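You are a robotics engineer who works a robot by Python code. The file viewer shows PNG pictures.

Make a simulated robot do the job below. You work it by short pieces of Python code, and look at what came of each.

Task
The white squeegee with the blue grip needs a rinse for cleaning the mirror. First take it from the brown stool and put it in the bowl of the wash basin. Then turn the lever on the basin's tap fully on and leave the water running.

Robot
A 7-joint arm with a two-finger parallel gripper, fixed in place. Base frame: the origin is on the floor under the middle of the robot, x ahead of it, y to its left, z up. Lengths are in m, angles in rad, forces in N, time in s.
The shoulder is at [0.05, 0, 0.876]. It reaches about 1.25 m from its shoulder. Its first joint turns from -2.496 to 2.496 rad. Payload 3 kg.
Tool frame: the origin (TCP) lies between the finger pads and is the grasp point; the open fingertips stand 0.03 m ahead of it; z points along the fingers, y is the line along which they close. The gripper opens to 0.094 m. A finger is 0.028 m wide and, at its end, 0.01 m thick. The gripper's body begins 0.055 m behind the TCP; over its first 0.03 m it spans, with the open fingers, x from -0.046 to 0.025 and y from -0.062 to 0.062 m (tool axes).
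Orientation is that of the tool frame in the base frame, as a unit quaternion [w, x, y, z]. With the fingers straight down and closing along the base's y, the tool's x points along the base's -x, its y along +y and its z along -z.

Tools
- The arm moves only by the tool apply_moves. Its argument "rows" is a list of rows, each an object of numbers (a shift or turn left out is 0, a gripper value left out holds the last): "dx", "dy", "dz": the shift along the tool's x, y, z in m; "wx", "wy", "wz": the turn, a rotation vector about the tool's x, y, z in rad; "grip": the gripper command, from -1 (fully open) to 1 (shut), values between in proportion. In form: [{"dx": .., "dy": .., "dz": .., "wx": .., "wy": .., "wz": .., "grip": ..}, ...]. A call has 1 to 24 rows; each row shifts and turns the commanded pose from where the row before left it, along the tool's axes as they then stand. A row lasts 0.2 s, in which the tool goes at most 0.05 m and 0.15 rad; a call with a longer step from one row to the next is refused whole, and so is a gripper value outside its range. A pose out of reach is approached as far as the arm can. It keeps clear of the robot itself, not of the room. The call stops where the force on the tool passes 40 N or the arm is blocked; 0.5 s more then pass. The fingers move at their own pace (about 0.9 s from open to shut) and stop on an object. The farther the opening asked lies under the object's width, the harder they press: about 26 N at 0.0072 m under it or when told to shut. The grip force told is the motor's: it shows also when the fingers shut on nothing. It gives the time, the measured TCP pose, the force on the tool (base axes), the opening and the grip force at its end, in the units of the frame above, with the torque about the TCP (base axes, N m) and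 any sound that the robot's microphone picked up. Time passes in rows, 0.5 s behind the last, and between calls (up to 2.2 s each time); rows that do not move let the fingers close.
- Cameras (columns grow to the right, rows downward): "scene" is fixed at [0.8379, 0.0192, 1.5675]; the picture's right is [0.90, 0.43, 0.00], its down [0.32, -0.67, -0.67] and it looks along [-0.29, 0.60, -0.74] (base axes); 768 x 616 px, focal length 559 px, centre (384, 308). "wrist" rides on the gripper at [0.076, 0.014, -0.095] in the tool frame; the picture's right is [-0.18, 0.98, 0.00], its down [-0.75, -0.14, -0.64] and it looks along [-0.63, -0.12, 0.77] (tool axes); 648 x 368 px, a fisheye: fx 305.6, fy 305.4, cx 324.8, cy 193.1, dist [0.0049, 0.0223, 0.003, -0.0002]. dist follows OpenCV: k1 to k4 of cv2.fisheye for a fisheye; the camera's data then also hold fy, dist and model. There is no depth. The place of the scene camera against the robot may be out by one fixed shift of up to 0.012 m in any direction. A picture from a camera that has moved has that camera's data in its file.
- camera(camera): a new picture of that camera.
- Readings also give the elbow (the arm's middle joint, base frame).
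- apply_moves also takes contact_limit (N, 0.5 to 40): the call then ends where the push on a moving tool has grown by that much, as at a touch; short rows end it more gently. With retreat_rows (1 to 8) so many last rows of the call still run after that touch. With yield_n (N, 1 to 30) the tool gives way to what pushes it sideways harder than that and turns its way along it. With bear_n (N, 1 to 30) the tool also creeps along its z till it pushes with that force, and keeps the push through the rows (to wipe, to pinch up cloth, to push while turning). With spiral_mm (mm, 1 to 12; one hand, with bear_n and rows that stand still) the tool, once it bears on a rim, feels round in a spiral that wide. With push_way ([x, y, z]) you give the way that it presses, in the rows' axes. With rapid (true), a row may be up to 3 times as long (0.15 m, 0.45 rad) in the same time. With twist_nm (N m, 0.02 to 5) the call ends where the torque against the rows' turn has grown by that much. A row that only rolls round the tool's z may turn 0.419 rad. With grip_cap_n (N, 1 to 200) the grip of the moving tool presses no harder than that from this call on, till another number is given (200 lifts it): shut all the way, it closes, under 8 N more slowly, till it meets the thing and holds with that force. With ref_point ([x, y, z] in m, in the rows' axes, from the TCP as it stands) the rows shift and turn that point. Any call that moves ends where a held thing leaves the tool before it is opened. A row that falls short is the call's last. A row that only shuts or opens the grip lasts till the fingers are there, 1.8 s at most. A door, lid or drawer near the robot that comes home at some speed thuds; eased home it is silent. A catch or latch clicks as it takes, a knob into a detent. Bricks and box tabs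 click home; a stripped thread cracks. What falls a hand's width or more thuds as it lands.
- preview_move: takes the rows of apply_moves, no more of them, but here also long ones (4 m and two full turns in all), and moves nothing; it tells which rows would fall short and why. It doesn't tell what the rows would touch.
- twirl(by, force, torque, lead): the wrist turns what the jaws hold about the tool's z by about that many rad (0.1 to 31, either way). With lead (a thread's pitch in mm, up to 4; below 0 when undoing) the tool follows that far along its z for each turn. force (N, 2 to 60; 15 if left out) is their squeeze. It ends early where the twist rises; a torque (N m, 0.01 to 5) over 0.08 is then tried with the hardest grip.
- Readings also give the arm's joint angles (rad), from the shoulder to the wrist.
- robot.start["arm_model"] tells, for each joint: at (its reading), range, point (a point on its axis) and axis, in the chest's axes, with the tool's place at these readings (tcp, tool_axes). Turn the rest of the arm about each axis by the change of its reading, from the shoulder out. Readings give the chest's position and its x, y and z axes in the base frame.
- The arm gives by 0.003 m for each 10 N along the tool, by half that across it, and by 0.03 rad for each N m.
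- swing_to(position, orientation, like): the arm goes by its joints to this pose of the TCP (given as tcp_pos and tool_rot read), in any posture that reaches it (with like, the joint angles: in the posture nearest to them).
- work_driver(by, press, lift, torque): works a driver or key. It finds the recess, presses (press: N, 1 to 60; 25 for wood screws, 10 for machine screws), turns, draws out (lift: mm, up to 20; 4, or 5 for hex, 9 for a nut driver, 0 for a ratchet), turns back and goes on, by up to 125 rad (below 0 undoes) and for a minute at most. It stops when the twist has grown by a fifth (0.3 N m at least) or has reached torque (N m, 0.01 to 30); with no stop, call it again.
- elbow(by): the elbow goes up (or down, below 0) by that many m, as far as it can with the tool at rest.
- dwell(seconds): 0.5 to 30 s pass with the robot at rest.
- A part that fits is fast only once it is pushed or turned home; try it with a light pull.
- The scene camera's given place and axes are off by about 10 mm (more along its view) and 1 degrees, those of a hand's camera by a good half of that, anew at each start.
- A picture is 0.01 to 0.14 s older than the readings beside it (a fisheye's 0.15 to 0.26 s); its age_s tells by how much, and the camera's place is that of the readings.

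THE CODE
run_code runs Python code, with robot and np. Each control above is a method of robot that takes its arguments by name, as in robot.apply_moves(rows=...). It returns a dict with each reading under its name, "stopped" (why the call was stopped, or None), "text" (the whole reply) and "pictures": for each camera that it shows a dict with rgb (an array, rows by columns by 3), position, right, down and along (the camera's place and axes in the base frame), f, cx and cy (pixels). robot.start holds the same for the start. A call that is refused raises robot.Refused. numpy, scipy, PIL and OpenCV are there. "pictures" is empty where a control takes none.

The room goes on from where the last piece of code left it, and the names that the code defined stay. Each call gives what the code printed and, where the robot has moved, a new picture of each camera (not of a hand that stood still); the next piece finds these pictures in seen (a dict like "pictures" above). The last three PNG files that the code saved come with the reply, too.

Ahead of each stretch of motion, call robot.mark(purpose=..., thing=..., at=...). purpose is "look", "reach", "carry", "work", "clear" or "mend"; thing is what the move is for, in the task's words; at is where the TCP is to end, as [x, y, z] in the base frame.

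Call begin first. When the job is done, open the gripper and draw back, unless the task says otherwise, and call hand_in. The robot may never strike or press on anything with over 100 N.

Request:
begin()

```text
The code runs in /workdir/runs/start0.
time: 0.0
tcp_pos: [0.5667, 0.4295, 1.0859]
tool_rot: [0.0, -0.001, 1.0, 0.0]
ft_force: [-0.4, 0.8, 0.2]
torque: [0.01, -0.05, 0.0]
finger_gap: 0.0939
grip_force: 0.0
joint angles: [-0.583, 0.209, -0.079, 0.257, 0.127, 0.494, 0.665]
elbow: [0.3657, 0.2704, 1.4131]
chest position: [-0.0007, -0.001, 0.9617]
chest axes: [[1.0, 0.0004, -0.0001], [-0.0004, 1.0, -0.0001], [0.0001, 0.0001, 1.0]]
at 0 s; pictures: scene, wrist
```

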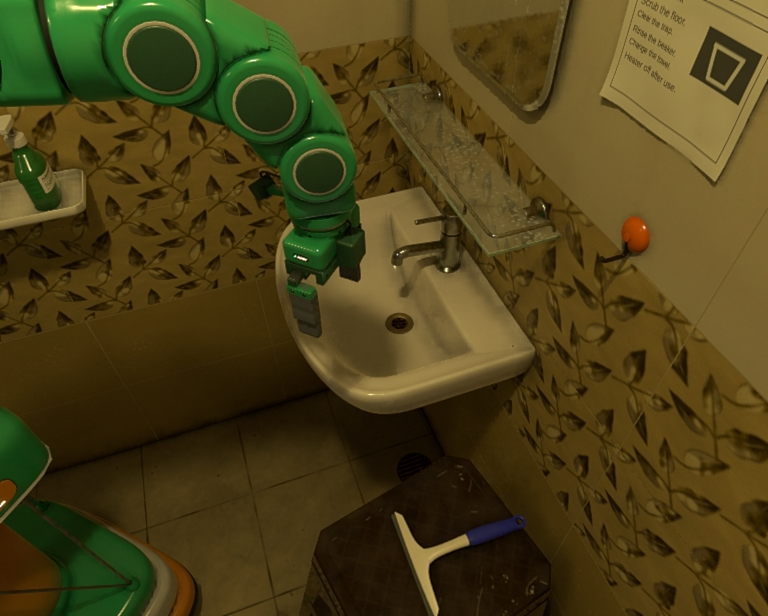

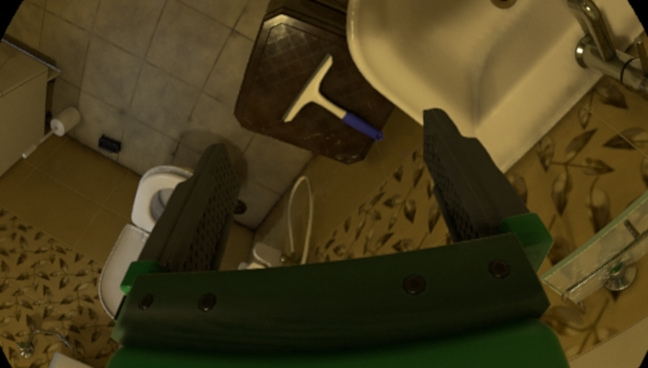

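```python
import json
s=robot.start
for k,v in s.items():
    if k!='pictures': print(k, v)
for c,p in s['pictures'].items():
    print(c,{k:v for k,v in p.items() if k!='rgb'})
from PIL import Image
def crop(img,box,sc,name,gam=0.7):
    im=Image.fromarray((255*(img/255.)**gam).astype(np.uint8)).crop(box)
    im=im.resize((int(im.width*sc),int(im.height*sc)),Image.LANCZOS); im.save(name)
S0=s['pictures']['scene'];W0=s['pictures']['wrist']
crop(S0['rgb'],(270,150,570,430),4,'a.png')
crop(S0['rgb'],(290,430,570,616),4,'b.png')
crop(W0['rgb'],(200,0,648,230),3,'c.png')
```

```text
stopped None
text time: 0.0
tcp_pos: [0.5667, 0.4295, 1.0859]
tool_rot: [0.0, -0.001, 1.0, 0.0]
ft_force: [-0.4, 0.8, 0.2]
torque: [0.01, -0.05, 0.0]
finger_gap: 0.0939
grip_force: 0.0
joint angles: [-0.583, 0.209, -0.079, 0.257, 0.127, 0.494, 0.665]
elbow: [0.3657, 0.2704, 1.4131]
chest position: [-0.0007, -0.001, 0.9617]
chest axes: [[1.0, 0.0004, -0.0001], [-0.0004, 1.0, -0.0001], [0.0001, 0.0001, 1.0]]
time 0.0
tcp_pos [0.5667, 0.4295, 1.0859]
tool_rot [0.0, -0.001, 1.0, 0.0]
ft_force [-0.4, 0.8, 0.2]
torque [0.01, -0.05, 0.0]
finger_gap 0.0939
grip_force 0.0
joint angles [-0.583, 0.209, -0.079, 0.257, 0.127, 0.494, 0.665]
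elbow [0.3657, 0.2704, 1.4131]
chest position [-0.0007, -0.001, 0.9617]
chest axes [[1.0, 0.0004, -0.0001], [-0.0004, 1.0, -0.0001], [0.0001, 0.0001, 1.0]]
arm_model {'at': [-0.58224, 0.20979, -0.07906, 0.25569, 0.12811, 0.49463, 0.6641], 'range': [[-2.46091, 2.46091], [-0.41888, 0.64577], [-0.62832, 0.62832], [-0.29671, 0.64577], [-2.86234, 2.86234], [-0.68068, 0.68068], [-3.00197, 3.00197]], 'point': [[0.0499, -0.0001, -0.0848], [0.092, 0.0276, 0.155], [0.1688, 0.0859, 0.2871], [0.3643, 0.2696, 0.4504], [0.4284, 0.3198, 0.4433], [0.567, 0.4284, 0.3204], [0.567, 0.4284, 0.2604]], 'axis': [[0.0001, 0.0001, -1.0], [-1.6496, 2.5058, 0.0001], [1.3505, 0.8891, -1.1772], [-2.4819, 3.0952, -0.5096], [0.7841, 0.6145, -0.0866], [-1.8505, 2.3613, -0.0003], [0.0002, 0.0, -1.0]], 'slides': [False, False, False, False, False, False, False], 'tcp': [0.5671, 0.4284, 0.1254], 'tool_axes': [[-1.0, -0.0006, -0.0002], [-0.0006, 1.0, 0.0], [0.0002, 0.0, -1.0]]}
scene {'position': array([0.8379, 0.0192, 1.5675]), 'right': array([0.9015, 0.4328, 0.    ]), 'down': array([ 0.3222, -0.6711, -0.6677]), 'along': array([-0.289 ,  0.6019, -0.7444]), 'f': 558.6, 'cx': 384.0, 'cy': 308.0, 'age_s': 0.118}
wrist {'position': array([0.492 , 0.4436, 1.1795]), 'right': array([ 1.833e-01,  9.831e-01, -6.000e-04]), 'down': array([ 0.7544, -0.1403,  0.6413]), 'along': array([ 0.6304, -0.118 , -0.7672]), 'f': 305.6, 'cx': 324.8, 'cy': 193.1, 'fy': 305.4, 'dist': array([ 0.0049,  0.0223,  0.003 , -0.0002]), 'model': 'fisheye', 'age_s': 0.217}
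at 0 s; pictures: a.png, b.png, c.png
```

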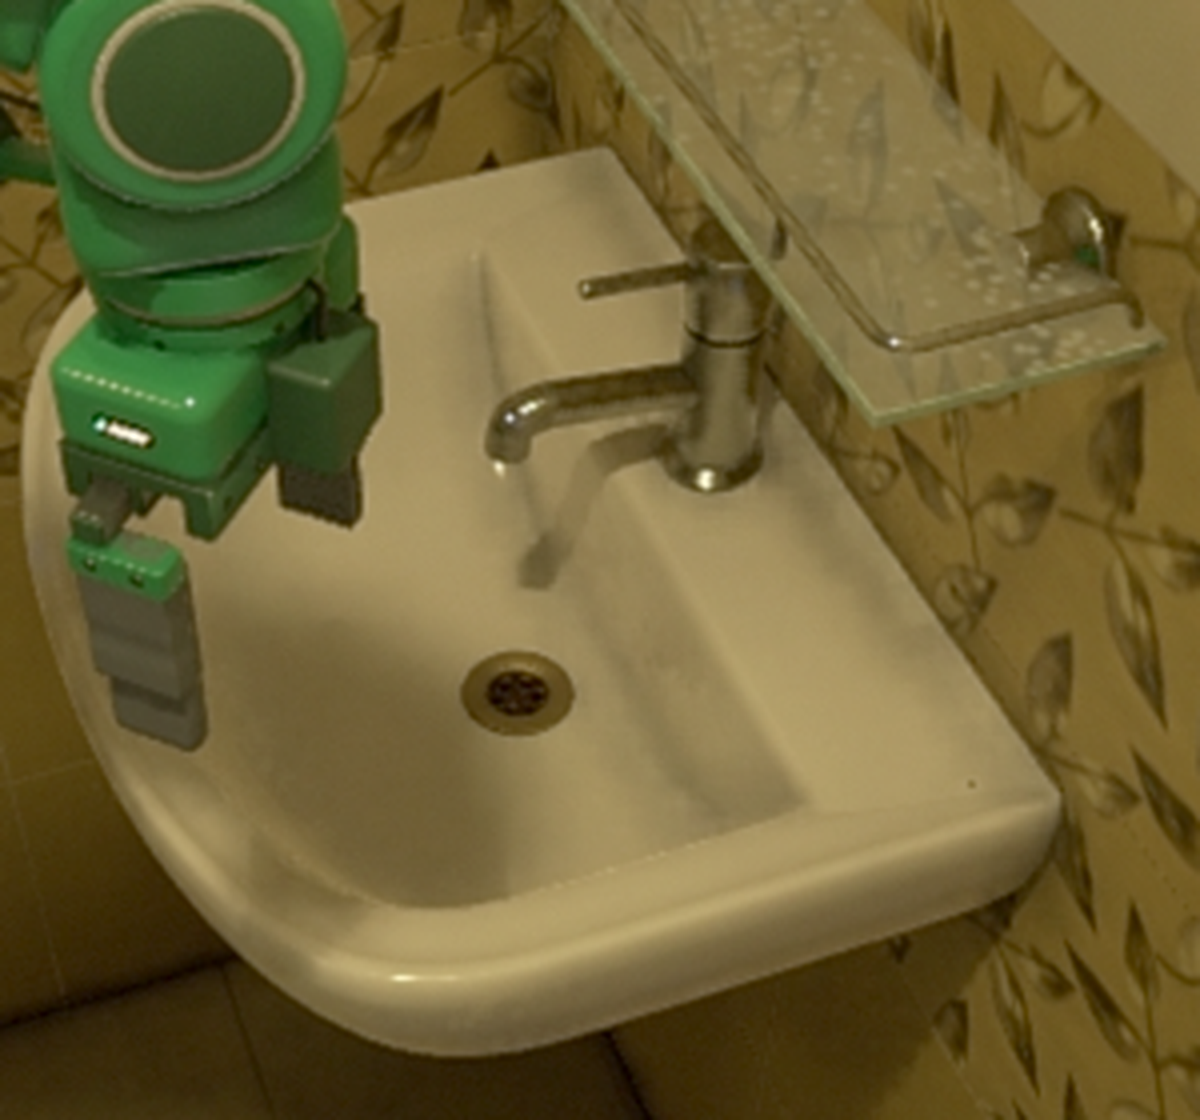

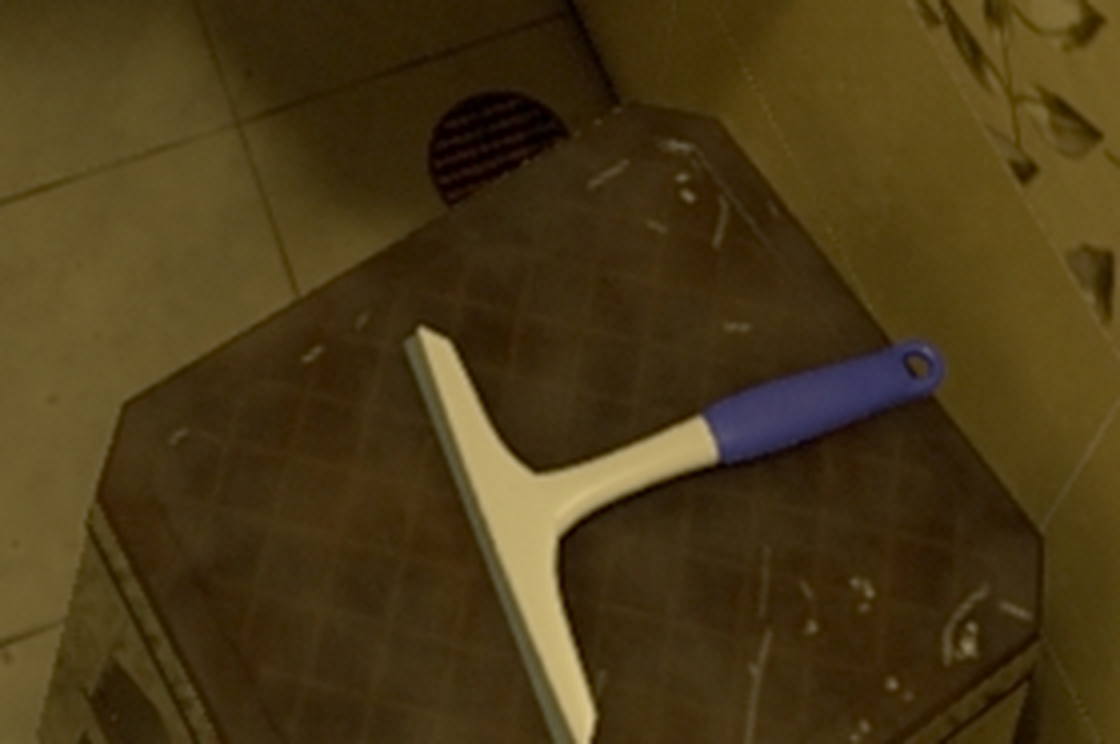

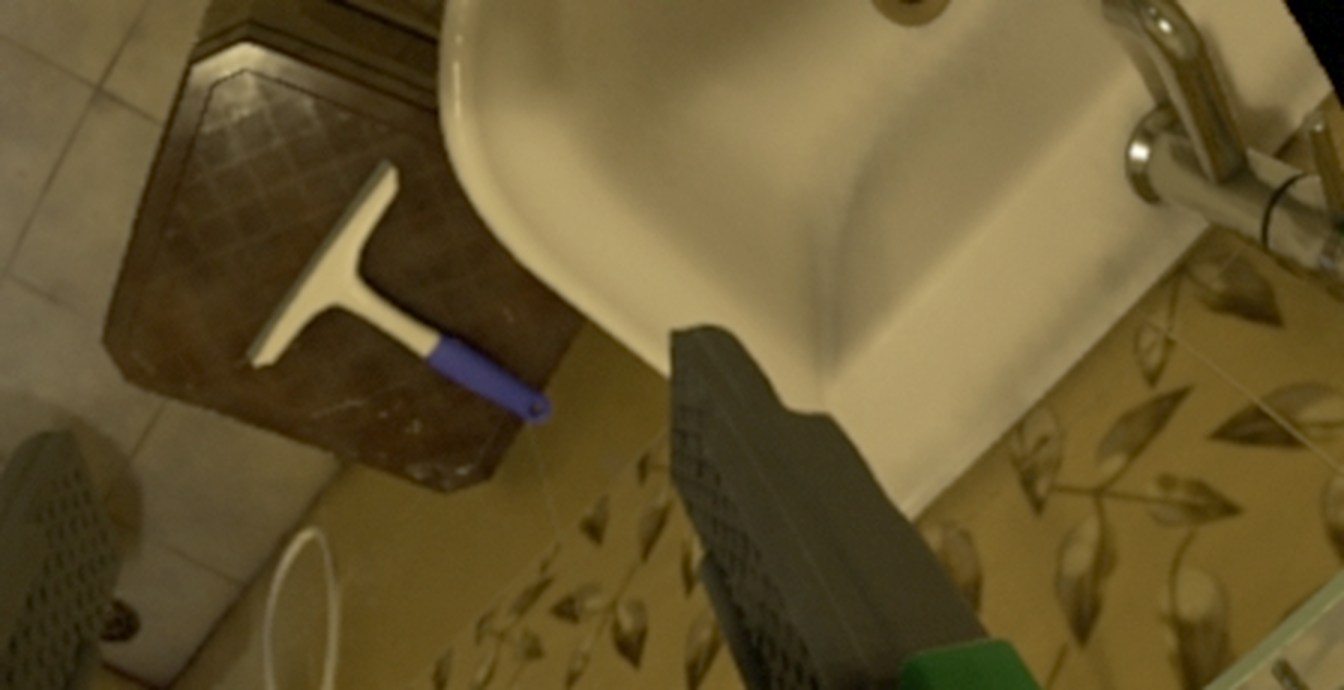

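```python
import cv2
from scipy.spatial.transform import Rotation as Rot
np.set_printoptions(precision=4,suppress=True)
def ray(P,uv):
    u,v=uv
    if P.get('model')=='fisheye':
        K=np.array([[P['f'],0,P['cx']],[0,P['fy'],P['cy']],[0,0,1.]])
        x=(u-P['cx'])/P['f'];y=(v-P['cy'])/P['fy']
        td=np.hypot(x,y);k=P['dist'];t=td
        for i in range(20):
            f=t*(1+k[0]*t**2+k[1]*t**4+k[2]*t**6+k[3]*t**8)-td
            df=1+3*k[0]*t**2+5*k[1]*t**4+7*k[2]*t**6+9*k[3]*t**8
            t-=f/df
        d=np.array([x/td*np.sin(t),y/td*np.sin(t),np.cos(t)])
    else:
        d=np.array([(u-P['cx'])/P['f'],(v-P['cy'])/P['f'],1.])
    d=d[0]*np.array(P['right'])+d[1]*np.array(P['down'])+d[2]*np.array(P['along'])
    return np.array(P['position']),d/np.linalg.norm(d)
def proj(P,X):
    X=np.atleast_2d(X)-np.array(P['position'])
    x=X@np.array(P['right']);y=X@np.array(P['down']);z=X@np.array(P['along'])
    if P.get('model')=='fisheye':
        r=np.hypot(x,y);t=np.arctan2(r,z);k=P['dist']
        td=t*(1+k[0]*t**2+k[1]*t**4+k[2]*t**6+k[3]*t**8)
        return np.c_[P['cx']+P['f']*td*x/r,P['cy']+P['fy']*td*y/r]
    return np.c_[P['cx']+P['f']*x/z,P['cy']+P['f']*y/z]
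def tri(*obs):
    A=np.zeros((3,3));b=np.zeros(3);rs=[ray(*o) for o in obs]
    for o,d in rs:
        M=np.eye(3)-np.outer(d,d);A+=M;b+=M@o
    X=np.linalg.solve(A,b)
    return X,[round(float(np.linalg.norm(np.cross(X-o,d))),4) for o,d in rs]
def onz(P,uv,z):
    o,d=ray(P,uv);return o+d*(z-o[2])/d[2]
a=lambda x,y:(270+x/4,150+y/4)
b=lambda x,y:(290+x/4,430+y/4)
c=lambda x,y:(200+x/3,y/3)
for n,p,q in [('hole',b(918,366),c(538,407)),('junc',b(710,440),c(434,348)),('blade+',b(422,328),c(388,162)),('crotch+',b(537,472),c(358,273)),('crotch-',b(560,538),c(336,306)),
 ('stool c1',b(125,403),c(248,43)),('stool c2',b(98,495),c(192,68)),('stool c3',b(1043,540),c(490,478)),('stool c4',b(1040,635),c(445,490)),
 ('tapbase',a(712,462),c(1165,158)),('drain',a(517,692),c(912,-8)),('ring',a(725,330),c(1295,212)),('innercorner',a(808,803),c(828,385)),('levertip',a(587,290),c(1320,122))]:
    print(n,*tri((S0,p),(W0,q)))
```

```text
hole [0.8966 0.5108 0.4817] [0.0025, 0.0025]
junc [0.8183 0.4292 0.4948] [0.0032, 0.0032]
blade+ [0.667  0.423  0.4717] [0.0022, 0.0022]
crotch+ [0.7483 0.3818 0.484 ] [0.0005, 0.0005]
crotch- [0.7704 0.3585 0.489 ] [0.0016, 0.0016]
stool c1 [0.5517 0.3343 0.4569] [0.0019, 0.0019]
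stool c2 [0.5614 0.2893 0.4595] [0.0005, 0.0005]
stool c3 [0.9728 0.4616 0.4695] [0.0016, 0.0016]
stool c4 [0.9813 0.4195 0.4679] [0.0001, 0.0001]
tapbase [0.6035 0.8097 0.8008] [0.0098, 0.0098]
drain [0.5397 0.7286 0.6733] [0.009, 0.009]
ring [0.6005 0.8099 0.8868] [0.0105, 0.0105]
innercorner [0.7203 0.6269 0.7951] [0.0058, 0.0058]
levertip [0.5504 0.7561 0.9312] [0.0091, 0.0091]
at 0 s; pictures: none, as the robot has not moved
```

```python
from PIL import ImageDraw
def ortho(P,z,x0,x1,y0,y1,res=0.001,gam=0.7):
    xs=np.arange(x0,x1,res);ys=np.arange(y1,y0,-res)
    X,Y=np.meshgrid(xs,ys);pts=np.c_[X.ravel(),Y.ravel(),np.full(X.size,z)]
    uv=proj(P,pts).reshape(X.shape+(2,)).astype(np.float32)-0.5
    im=cv2.remap(P['rgb'],uv[...,0],uv[...,1],cv2.INTER_CUBIC)
    im=Image.fromarray((255*(im/255.)**gam).astype(np.uint8));d=ImageDraw.Draw(im)
    for x in np.arange(np.ceil(x0*10)/10,x1,0.1):
        d.line([((x-x0)/res,0),((x-x0)/res,im.height)],fill=(0,255,255),width=1);d.text(((x-x0)/res+2,2),'%.1f'%x,fill=(255,255,255))
    for y in np.arange(np.ceil(y0*10)/10,y1,0.1):
        d.line([(0,(y1-y)/res),(im.width,(y1-y)/res)],fill=(0,255,255),width=1);d.text((2,(y1-y)/res+2),'%.1f'%y,fill=(255,255,255))
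    return im
def side(ims,name):
    W=sum(i.width for i in ims);H=max(i.height for i in ims);o=Image.new('RGB',(W,H));x=0
    for i in ims:o.paste(i,(x,0));x+=i.width
    o.save(name)
side([ortho(S0,0.80,0.15,1.0,0.25,1.15),ortho(W0,0.80,0.15,1.0,0.25,1.15)],'a.png')
side([ortho(S0,0.48,0.5,1.05,0.15,0.7,0.0007),ortho(W0,0.48,0.5,1.05,0.15,0.7,0.0007)],'b.png')
```

```text
at 0 s; pictures: a.png, b.png
```

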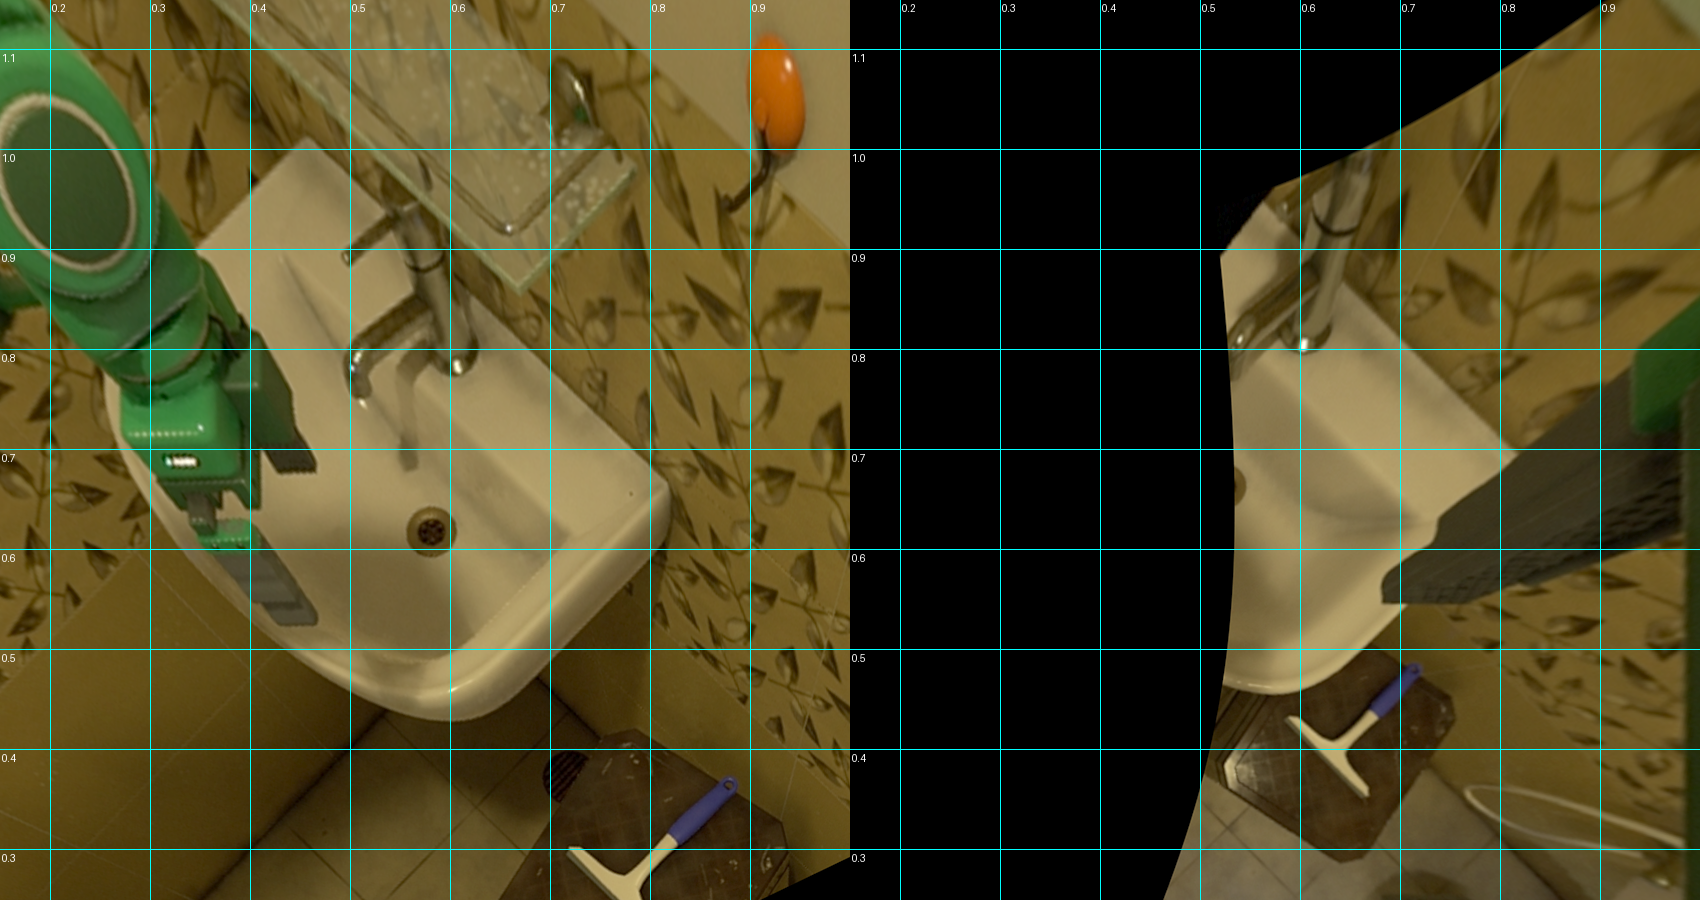

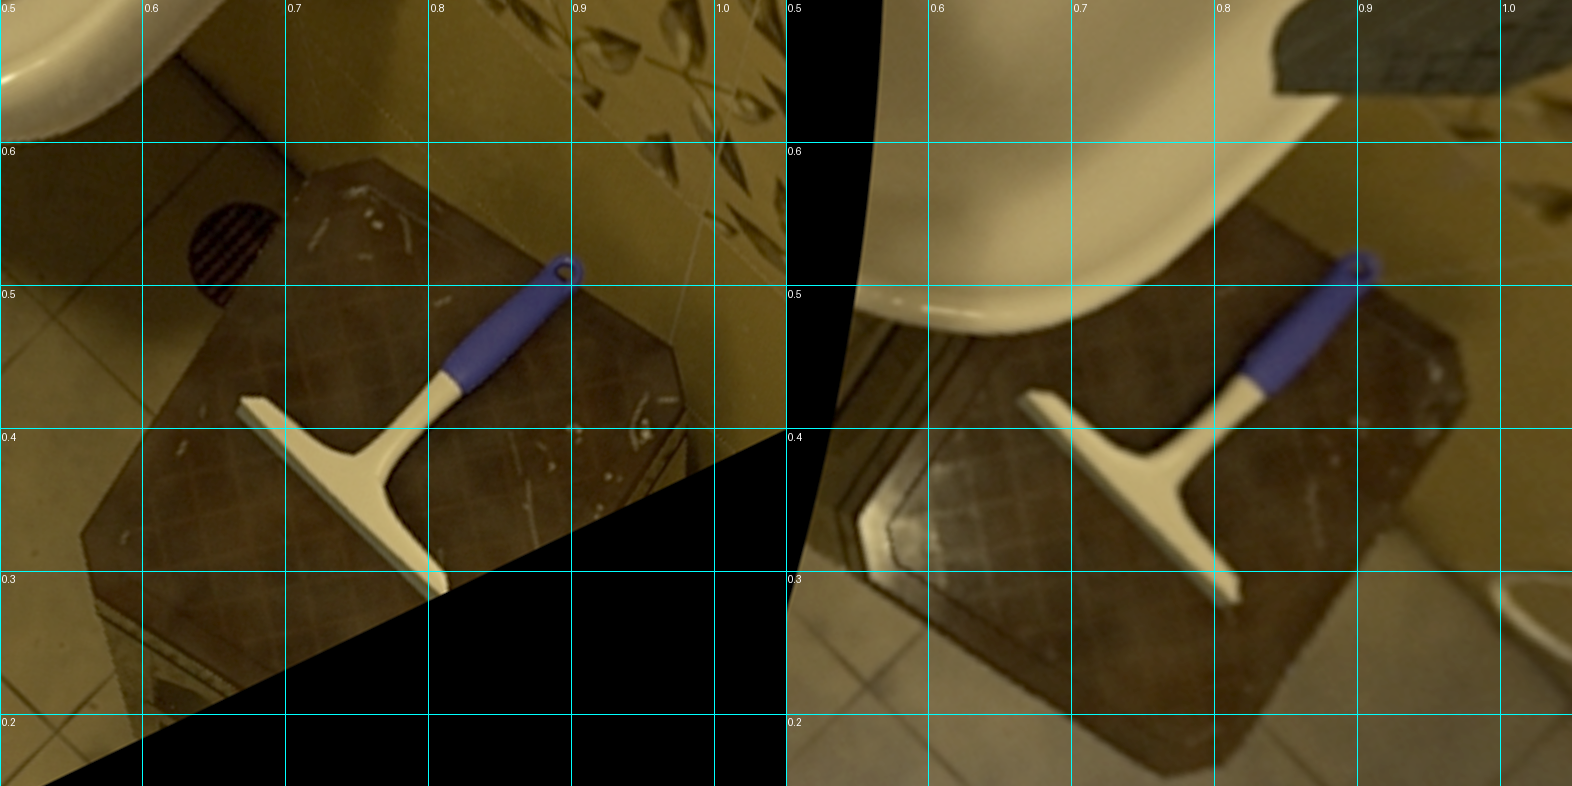

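```python
T=np.array(s['tcp_pos'])
pts=[]
for y in(-0.057,-0.047,0.047,0.057):
    for x in(-0.014,0.014):
        p=T+np.array([x,y,-0.03]);uv=proj(S0,p)[0];print(y,x,uv,(uv-[270,150])*4)
crop(S0['rgb'],(275,220,375,345),9,'a.png')
crop(S0['rgb'],(380,190,490,290),10,'b.png')
crop(W0['rgb'],(520,0,648,130),8,'c.png')
for n,uv in [('bl',a(605,148)),('br',a(1058,795))]:
    print(n,onz(S0,uv,0.80))
```

```text
-0.057 -0.014 [297.8851 318.4167] [111.5402 673.6668]
-0.057 0.014 [317.9554 326.0891] [191.8217 704.3563]
-0.047 -0.014 [302.1904 312.8274] [128.7617 651.3098]
-0.047 0.014 [322.1332 320.3642] [208.5329 681.4567]
0.047 -0.014 [339.2304 264.7419] [276.9218 458.9675]
0.047 0.014 [358.0388 271.1621] [352.1552 484.6484]
0.057 -0.014 [342.8396 260.0565] [291.3583 440.2259]
0.057 0.014 [361.5339 266.3727] [366.1355 465.491 ]
bl [0.4557 1.0124 0.8   ]
br [0.816  0.6671 0.8   ]
at 0 s; pictures: a.png, b.png, c.png
```

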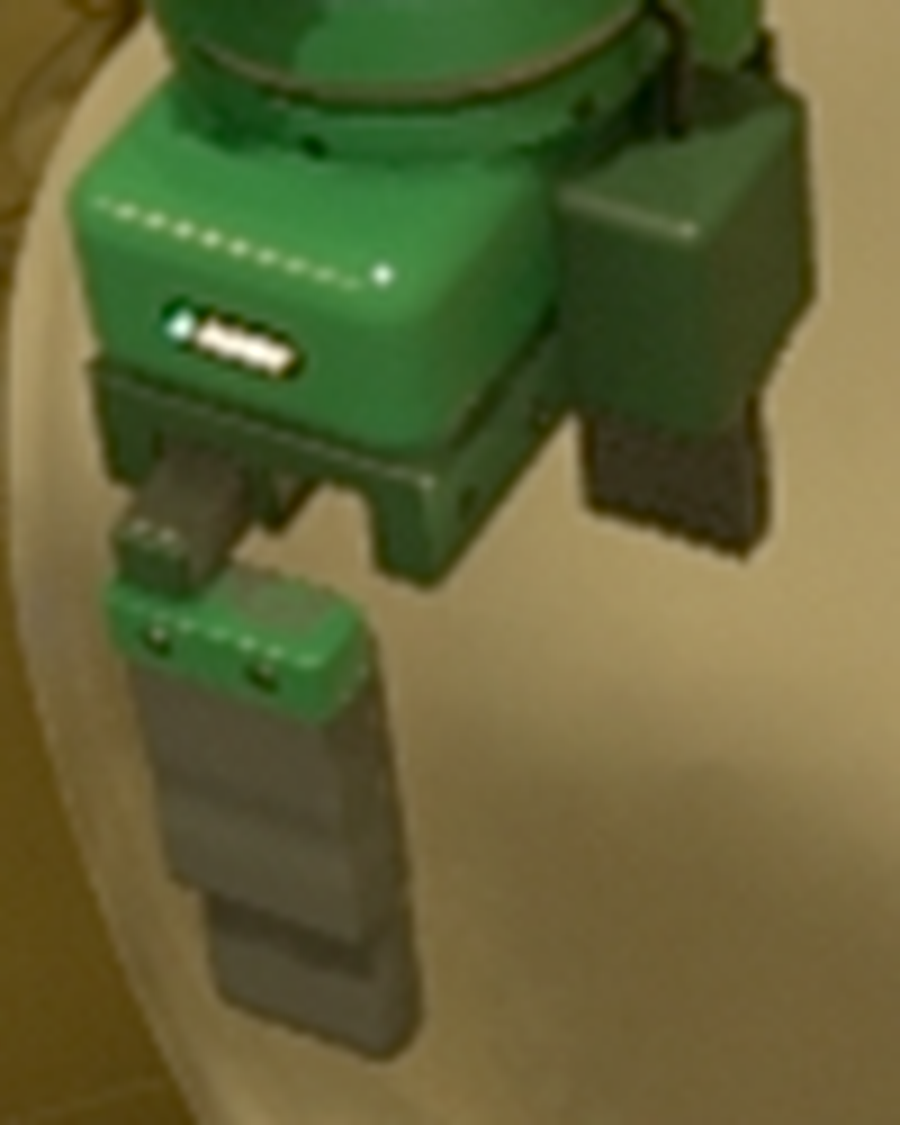

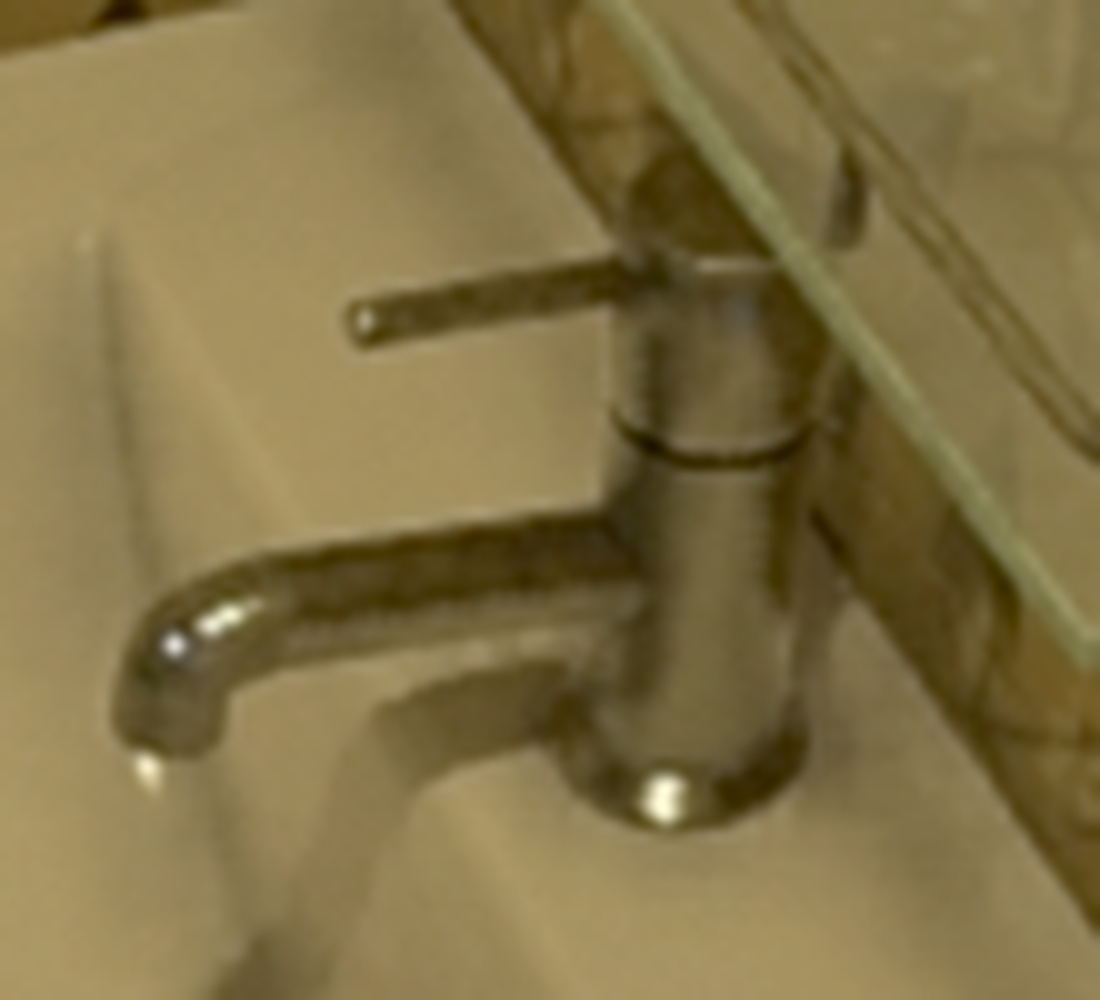

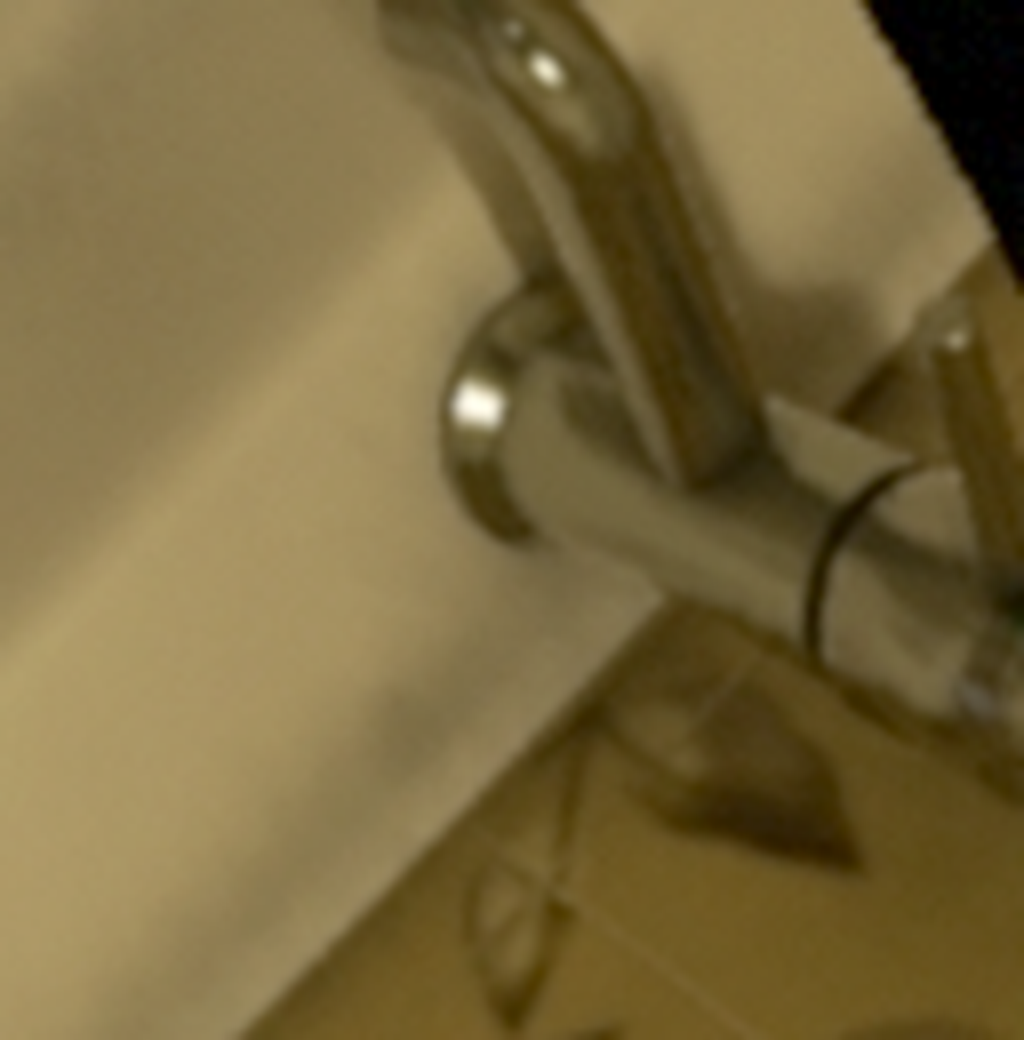

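```python
from scipy.spatial.transform import Slerp
from scipy.interpolate import CubicSpline, PchipInterpolator
def q2R(q): return Rot.from_quat([q[1],q[2],q[3],q[0]])
def R2q(R):
    q=R.as_quat();return [q[3],q[0],q[1],q[2]]
def frame(z,x):
    z=np.array(z,float);z/=np.linalg.norm(z);x=np.array(x,float);x-=z*(x@z);x/=np.linalg.norm(x)
    return Rot.from_matrix(np.c_[x,np.cross(z,x),z])
def down(az): return frame([0,0,-1],[np.cos(np.radians(az)),np.sin(np.radians(az)),0])
cur={'p':np.array(s['tcp_pos']),'R':q2R(s['tool_rot']),'last':s}
def plan(wps,v=0.04,w=0.12,grip=None,ease=True,start=None):
    p0,R0=start if start else (cur['p'],cur['R'])
    P=[p0]+[np.array(x[0],float) for x in wps];Rs=[R0]+[x[1] for x in wps]
    t=[0]
    for i in range(1,len(P)):
        t.append(t[-1]+max(np.linalg.norm(P[i]-P[i-1])/v,(Rs[i-1].inv()*Rs[i]).magnitude()/w,1e-3))
    t=np.array(t);sp=PchipInterpolator(t,np.array(P)) if len(P)>2 else (lambda x:P[0]+np.outer(x/t[-1],P[1]-P[0]))
    sl=Slerp(t,Rot.concatenate(Rs))
    n=int(np.ceil(t[-1]))+(2 if ease else 0)
    while True:
        wt=np.ones(n)
        if ease and n>=4: wt[[0,-1]]=0.35;wt[[1,-2]]=0.75
        ts=np.minimum(np.cumsum(wt)/wt.sum()*t[-1],t[-1])
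        PP=sp(ts);RR=sl(ts);rows=[];p,R=p0,R0;ok=True
        for i in range(n):
            d=R.inv().apply(PP[i]-p);r=(R.inv()*RR[i]).as_rotvec()
            if np.linalg.norm(d)>0.049 or np.linalg.norm(r)>0.147: ok=False
            row=dict(dx=d[0],dy=d[1],dz=d[2],wx=r[0],wy=r[1],wz=r[2]);row={k:float(x) for k,x in row.items()}
            if grip is not None: row['grip']=float(grip)
            rows.append(row);p,R=PP[i],RR[i]
        if ok: return rows,PP,RR
        n+=1
def upd(r):
    cur['p']=np.array(r['tcp_pos']);cur['R']=q2R(r['tool_rot']);cur['last']=r;print(r['text']);return r
def go(wps,v=0.04,w=0.12,grip=None,ease=True,**kw):
    rows,PP,RR=plan(wps,v,w,grip,ease);assert len(rows)<=24,len(rows)
    return upd(robot.apply_moves(rows=rows,**kw))
Rg=down(225.5)
rows,PP,RR=plan([([0.70,0.39,1.03],Rg),([0.80,0.41,0.80],Rg),([0.83,0.44,0.50],Rg)])
print(len(rows));print(PP)
print(robot.preview_move(rows=rows[:24])['text'])
```

```text
23
[[0.5742 0.426  1.0857]
 [0.5901 0.4188 1.084 ]
 [0.6108 0.4102 1.0793]
 [0.6309 0.403  1.0721]
 [0.6503 0.3972 1.0628]
 [0.6691 0.393  1.0519]
 [0.6871 0.3905 1.0396]
 [0.7046 0.3901 1.0261]
 [0.7227 0.3913 1.0037]
 [0.7411 0.3938 0.972 ]
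 [0.759  0.3973 0.9338]
 [0.7751 0.4012 0.8921]
 [0.7886 0.4053 0.8496]
 [0.7983 0.4091 0.8095]
 [0.8046 0.4126 0.7725]
 [0.8104 0.4161 0.7354]
 [0.8157 0.4197 0.6978]
 [0.8204 0.4235 0.6599]
 [0.8243 0.4274 0.6215]
 [0.8273 0.4313 0.5827]
 [0.8292 0.4354 0.5436]
 [0.8299 0.4385 0.5139]
 [0.83   0.44   0.5   ]]
would fall short: row 17, 18, 19, 20, 21, 22, 23 (row 17: the arm can't take that pose from this posture; short by 0.007 m and 0.0 rad; no clear posture reaches the last pose from here; it does with the tool turned by [0.367, -0.367, 0.0] rad about the base axes)
at 0 s; pictures: scene, wrist
```

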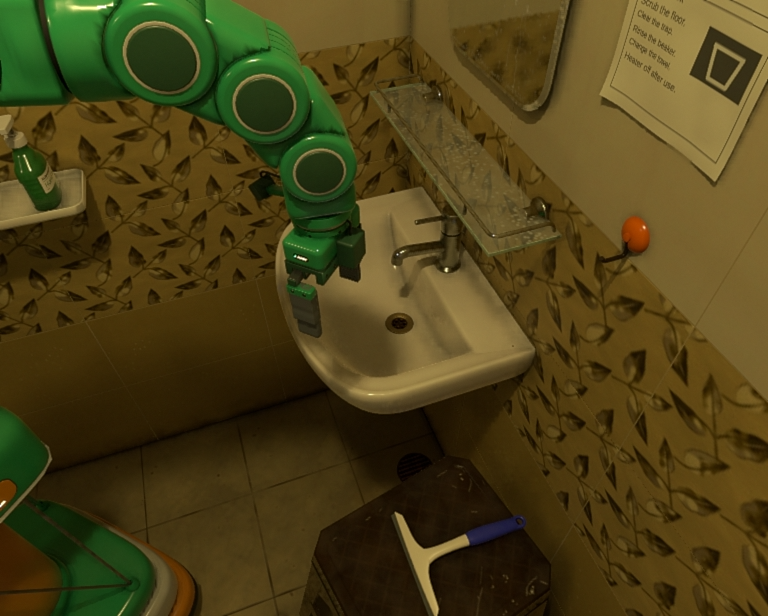

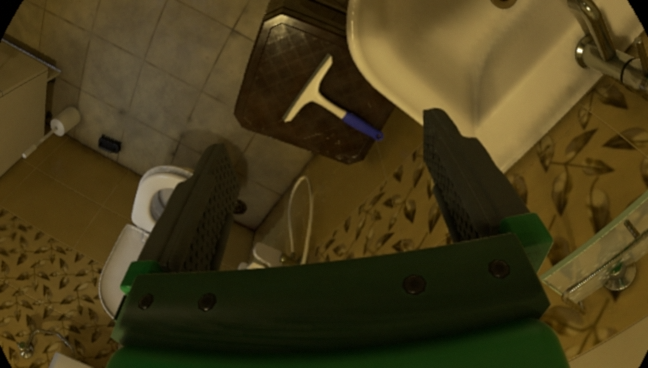

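```python
AM=s['arm_model'];CH=np.array(s['chest position'])
q0=np.array(AM['at']);rng=np.array(AM['range']);JP=np.array(AM['point'])+CH;JA=np.array(AM['axis'])
TCP0=np.array(AM['tcp'])+CH;TR0=np.array(AM['tool_axes']).T
def fk(q):
    R=np.eye(3);t=np.zeros(3);pts=[]
    for i in range(7):
        pts.append(R@JP[i]+t)
        Ri=Rot.from_rotvec(JA[i]*(q[i]-q0[i])).as_matrix()
        t=R@(JP[i]-Ri@JP[i])+t;R=R@Ri
    return R@TCP0+t,Rot.from_matrix(R@TR0),np.array(pts)
from scipy.optimize import least_squares
def ik(p,R,qi=None,reg=0.002):
    qi=q0 if qi is None else np.array(qi);nr=np.linalg.norm(JA,axis=1)
    def f(q):
        pp,RR,_=fk(q);return np.r_[pp-p,0.3*(RR*R.inv()).as_rotvec(),reg*(q-qi)*nr]
    r=least_squares(f,np.clip(qi,rng[:,0]+1e-3,rng[:,1]-1e-3),bounds=(rng[:,0],rng[:,1]))
    return r.x,np.linalg.norm(r.fun[:3]),np.linalg.norm(r.fun[3:6])/0.3
def tilted(az,tilt):
    return down(az)*Rot.from_rotvec([0,-np.radians(tilt),0])
print(tilted(225.5,30).as_matrix())
for tl in (0,15,20,25,30,35,40,45):
    q,e1,e2=ik(np.array([0.82,0.43,0.495]),tilted(225.5,tl));print(tl,q,round(e1,4),round(e2,3));
    if tl in(30,40):print(fk(q)[2])
```

```text
[[-0.607  -0.7133  0.3505]
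 [-0.6177  0.7009  0.3566]
 [-0.5     0.     -0.866 ]]
0 [-0.4776  0.6062 -0.0152 -0.0319 -0.0069  0.4076 -0.2863] 0.141 0.228
15 [-0.4603  0.6159 -0.0097 -0.0318  0.074   0.34   -0.3344] 0.1182 0.153
20 [-0.4537  0.6197 -0.0077 -0.0316  0.1083  0.3164 -0.3592] 0.1117 0.131
25 [-0.4465  0.624  -0.0056 -0.0314  0.1483  0.2923 -0.3901] 0.106 0.111
30 [-0.4385  0.6286 -0.0034 -0.0311  0.1955  0.268  -0.4291] 0.1011 0.093
[[ 0.0492 -0.0011  0.8769]
 [ 0.0948  0.0203  1.1167]
 [ 0.2328  0.0921  1.0661]
 [ 0.4496  0.1961  0.8641]
 [ 0.522   0.2307  0.8486]
 [ 0.6598  0.3199  0.7102]
 [ 0.6858  0.3417  0.6607]]
35 [-0.4295  0.6336 -0.0012 -0.0308  0.2522  0.2436 -0.4782] 0.0971 0.077
40 [-0.4192  0.6391  0.0009 -0.0306  0.3207  0.2197 -0.5398] 0.0943 0.066
[[ 0.0492 -0.0011  0.8769]
 [ 0.0952  0.0194  1.1167]
 [ 0.233   0.0879  1.0612]
 [ 0.4469  0.1827  0.8517]
 [ 0.5198  0.215   0.8335]
 [ 0.6512  0.3102  0.6929]
 [ 0.6817  0.3364  0.6484]]
45 [-0.407   0.6453  0.0026 -0.0307  0.4029  0.197  -0.6161] 0.0926 0.062
at 0 s; pictures: none, as the robot has not moved
```

```python
def longrows(wps,start=None):
    p,R=start if start else (cur['p'],cur['R']);rows=[]
    for P,RR in wps:
        d=R.inv().apply(np.array(P)-p);r=(R.inv()*RR).as_rotvec()
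        rows.append({k:float(x) for k,x in dict(dx=d[0],dy=d[1],dz=d[2],wx=r[0],wy=r[1],wz=r[2]).items()});p,R=np.array(P,float),RR
    return rows
def pv(wps):
    return robot.preview_move(rows=longrows(wps))
for g in ([0.80,0.41,0.495],[0.83,0.44,0.495]):
  for tl in (10,15,20,25,30,35,40):
    R=tilted(225.5,tl)
    r=pv([([0.70,0.37,1.0],tilted(225.5,tl/2)),([0.76,0.37,0.70],R),(g,R)]);print(g,tl,r['text'])
print({k:v for k,v in r.items() if k!='pictures'})
```

```text
[0.8, 0.41, 0.495] 10 every row is in reach
[0.8, 0.41, 0.495] 15 every row is in reach
[0.8, 0.41, 0.495] 20 every row is in reach
[0.8, 0.41, 0.495] 25 every row is in reach
[0.8, 0.41, 0.495] 30 every row is in reach
[0.8, 0.41, 0.495] 35 every row is in reach
[0.8, 0.41, 0.495] 40 every row is in reach
[0.83, 0.44, 0.495] 10 would fall short: row 3 (row 3: joint 2 at its end (1 is at the shoulder); short by 0.045 m and 0.0 rad; no clear posture reaches the last pose from here; it does with the tool turned by [0.192, -0.192, 0.0] rad about the base axes)
[0.83, 0.44, 0.495] 15 would fall short: row 3 (row 3: joint 2 at its end (1 is at the shoulder); short by 0.022 m and 0.0 rad; no clear posture reaches the last pose from here; it does with the tool turned by [0.192, -0.192, 0.0] rad about the base axes)
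[0.83, 0.44, 0.495] 20 every row is in reach
[0.83, 0.44, 0.495] 25 every row is in reach
[0.83, 0.44, 0.495] 30 every row is in reach
[0.83, 0.44, 0.495] 35 every row is in reach
[0.83, 0.44, 0.495] 40 every row is in reach
{'stopped': None, 'text': 'every row is in reach', 'every row is in reach': ''}
at 0 s; pictures: scene, wrist
```

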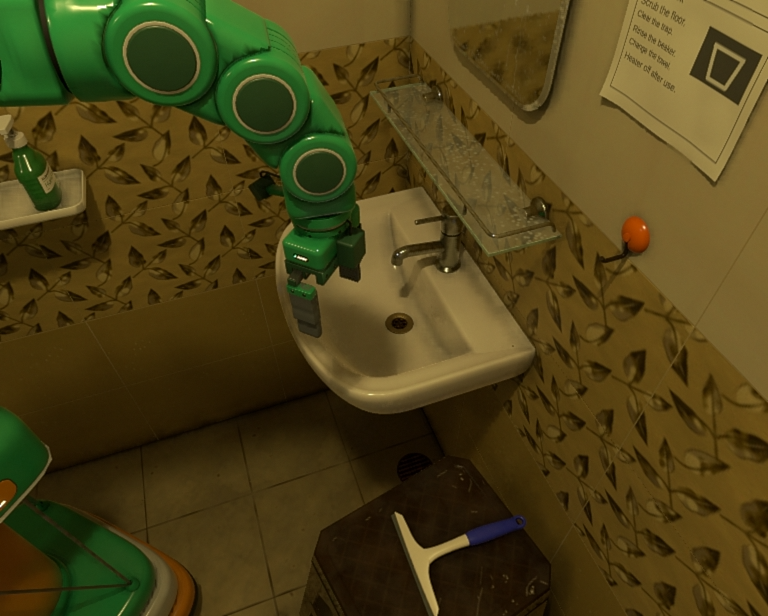

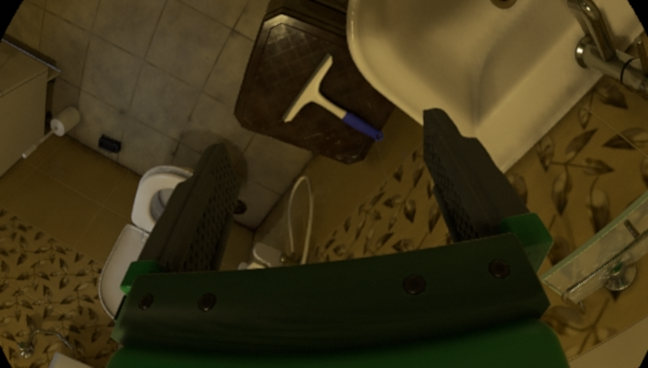

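```python
R0=q2R(s['tool_rot']);p0=np.array(s['tcp_pos'])
CAM={k:R0.inv().apply(W0[k]) for k in('right','down','along')};CAM['position']=R0.inv().apply(W0['position']-p0);print(CAM)
def wcam(p,R):
    P=dict(W0);P.update({k:R.apply(CAM[k]) for k in('right','down','along')});P['position']=np.array(p)+R.apply(CAM['position']);return P
KP={'levertip':[0.55,0.756,0.93],'taptop':[0.603,0.81,0.94],'drain':[0.54,0.72,0.675],'spout':[0.52,0.72,0.86],'front':[0.37,0.56,0.8],'corner':[0.6,0.45,0.8],'inner':[0.72,0.62,0.8],'junc':[0.82,0.43,0.49]}
for p,R in [([0.62,0.40,1.06],tilted(205,8)),([0.66,0.38,1.02],tilted(220,12)),([0.68,0.36,0.98],tilted(225,16)),([0.72,0.36,0.9],tilted(225,20)),([0.78,0.39,0.62],tilted(225,22))]:
    P=wcam(p,R);print(p,{k:proj(P,v)[0].round().tolist() for k,v in KP.items()})
```

```text
{'right': array([-0.1853,  0.9827,  0.0006]), 'down': array([-0.7541, -0.1418, -0.6413]), 'along': array([-0.6302, -0.1193,  0.7672]), 'position': array([ 0.0747,  0.0142, -0.0936])}
[0.62, 0.4, 1.06] {'levertip': [635.0, 115.0], 'taptop': [629.0, 162.0], 'drain': [518.0, 17.0], 'spout': [599.0, 54.0], 'front': [534.0, -139.0], 'corner': [368.0, 10.0], 'inner': [450.0, 127.0], 'junc': [309.0, 66.0]}
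[0.66, 0.38, 1.02] {'levertip': [631.0, 170.0], 'taptop': [610.0, 210.0], 'drain': [531.0, 46.0], 'spout': [611.0, 106.0], 'front': [617.0, -93.0], 'corner': [411.0, -3.0], 'inner': [448.0, 140.0], 'junc': [298.0, 41.0]}
[0.68, 0.36, 0.98] {'levertip': [637.0, 199.0], 'taptop': [610.0, 233.0], 'drain': [548.0, 58.0], 'spout': [627.0, 133.0], 'front': [671.0, -61.0], 'corner': [453.0, 3.0], 'inner': [461.0, 151.0], 'junc': [300.0, 27.0]}
[0.72, 0.36, 0.9] {'levertip': [689.0, 232.0], 'taptop': [652.0, 261.0], 'drain': [596.0, 61.0], 'spout': [687.0, 160.0], 'front': [783.0, -56.0], 'corner': [543.0, 2.0], 'inner': [507.0, 172.0], 'junc': [309.0, 11.0]}
[0.78, 0.39, 0.62] {'levertip': [814.0, 468.0], 'taptop': [747.0, 463.0], 'drain': [768.0, 213.0], 'spout': [854.0, 403.0], 'front': [1214.0, 239.0], 'corner': [1018.0, 586.0], 'inner': [632.0, 432.0], 'junc': [326.0, 80.0]}
at 0 s; pictures: none, as the robot has not moved
```

```python
robot.mark(purpose="reach",thing="white squeegee with the blue grip",at=[0.825,0.435,0.497])
r=go([([0.665,0.37,1.0],tilted(222,11))],grip=-0.3)
S1,W1=r['pictures']['scene'],r['pictures']['wrist'];r1=r
```

```text
time: 2.2
tcp_pos: [0.6661, 0.3676, 0.9997]
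tool_rot: [0.089, -0.355, 0.93, 0.036]
ft_force: [0.3, 0.3, 0.1]
torque: [0.03, -0.01, 0.0]
finger_gap: 0.0612
grip_force: 0.0
joint angles: [-0.572, 0.225, 0.044, 0.312, -0.028, 0.342, -0.208]
elbow: [0.431, 0.2173, 1.3687]
joints allow a turn about the tool's z of: [3.316, -2.793]
chest position: [-0.0007, -0.001, 0.9617]
chest axes: [[1.0, 0.0004, -0.0001], [-0.0004, 1.0, -0.0001], [0.0001, 0.0001, 1.0]]
Traceback (most recent call last):
  File "code9", line 4, in <module>
    S1,W1=r['pictures']['scene'],r['pictures']['wrist'];r1=r
          ~~~~~~~~~~~~~^^^^^^^^^
KeyError: 'scene'
at 2 s; pictures: scene, wrist
```

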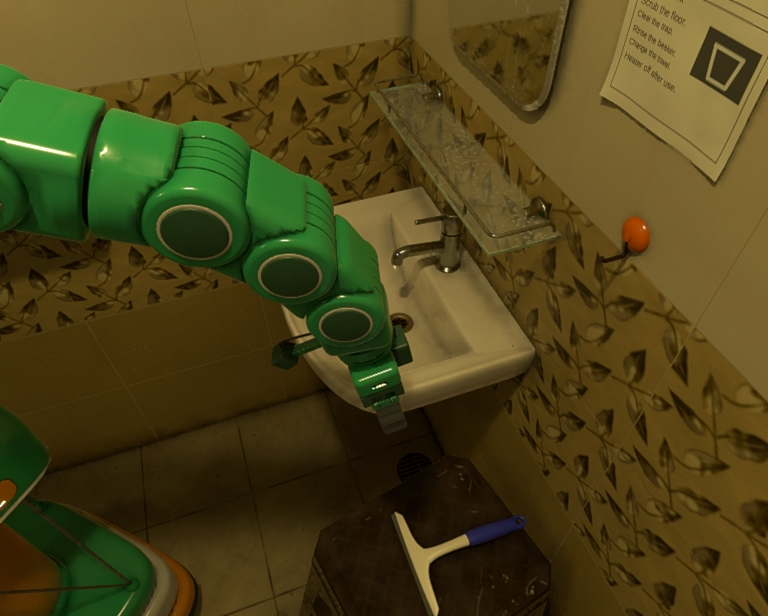

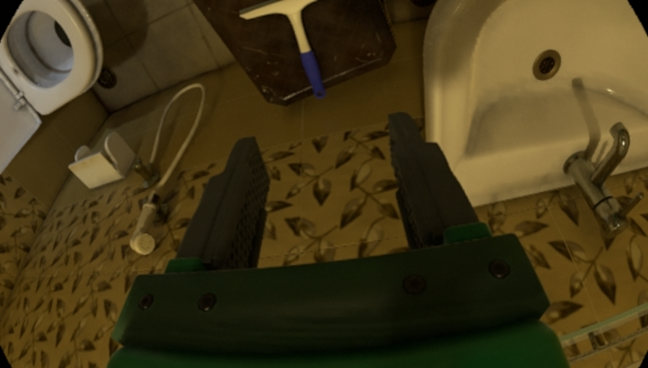

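```python
S1,W1=seen['scene'],seen['wrist'];r1=r
print({k:v for k,v in W1.items() if k!='rgb'})
crop(W1['rgb'],(400,0,648,260),4.5,'a.png')
crop(W1['rgb'],(190,0,410,120),6,'b.png')
crop(S1['rgb'],(340,345,430,445),9,'c.png')
```

```text
{'position': array([0.5907, 0.317 , 1.0776]), 'right': array([-0.5233,  0.8513,  0.0376]), 'down': array([0.5561, 0.3077, 0.772 ]), 'along': array([ 0.6456,  0.4249, -0.6345]), 'f': 305.6, 'cx': 324.8, 'cy': 193.1, 'fy': 305.4, 'dist': array([ 0.0049,  0.0223,  0.003 , -0.0002]), 'model': 'fisheye', 'age_s': 0.216}
at 2 s; pictures: a.png, b.png, c.png
```

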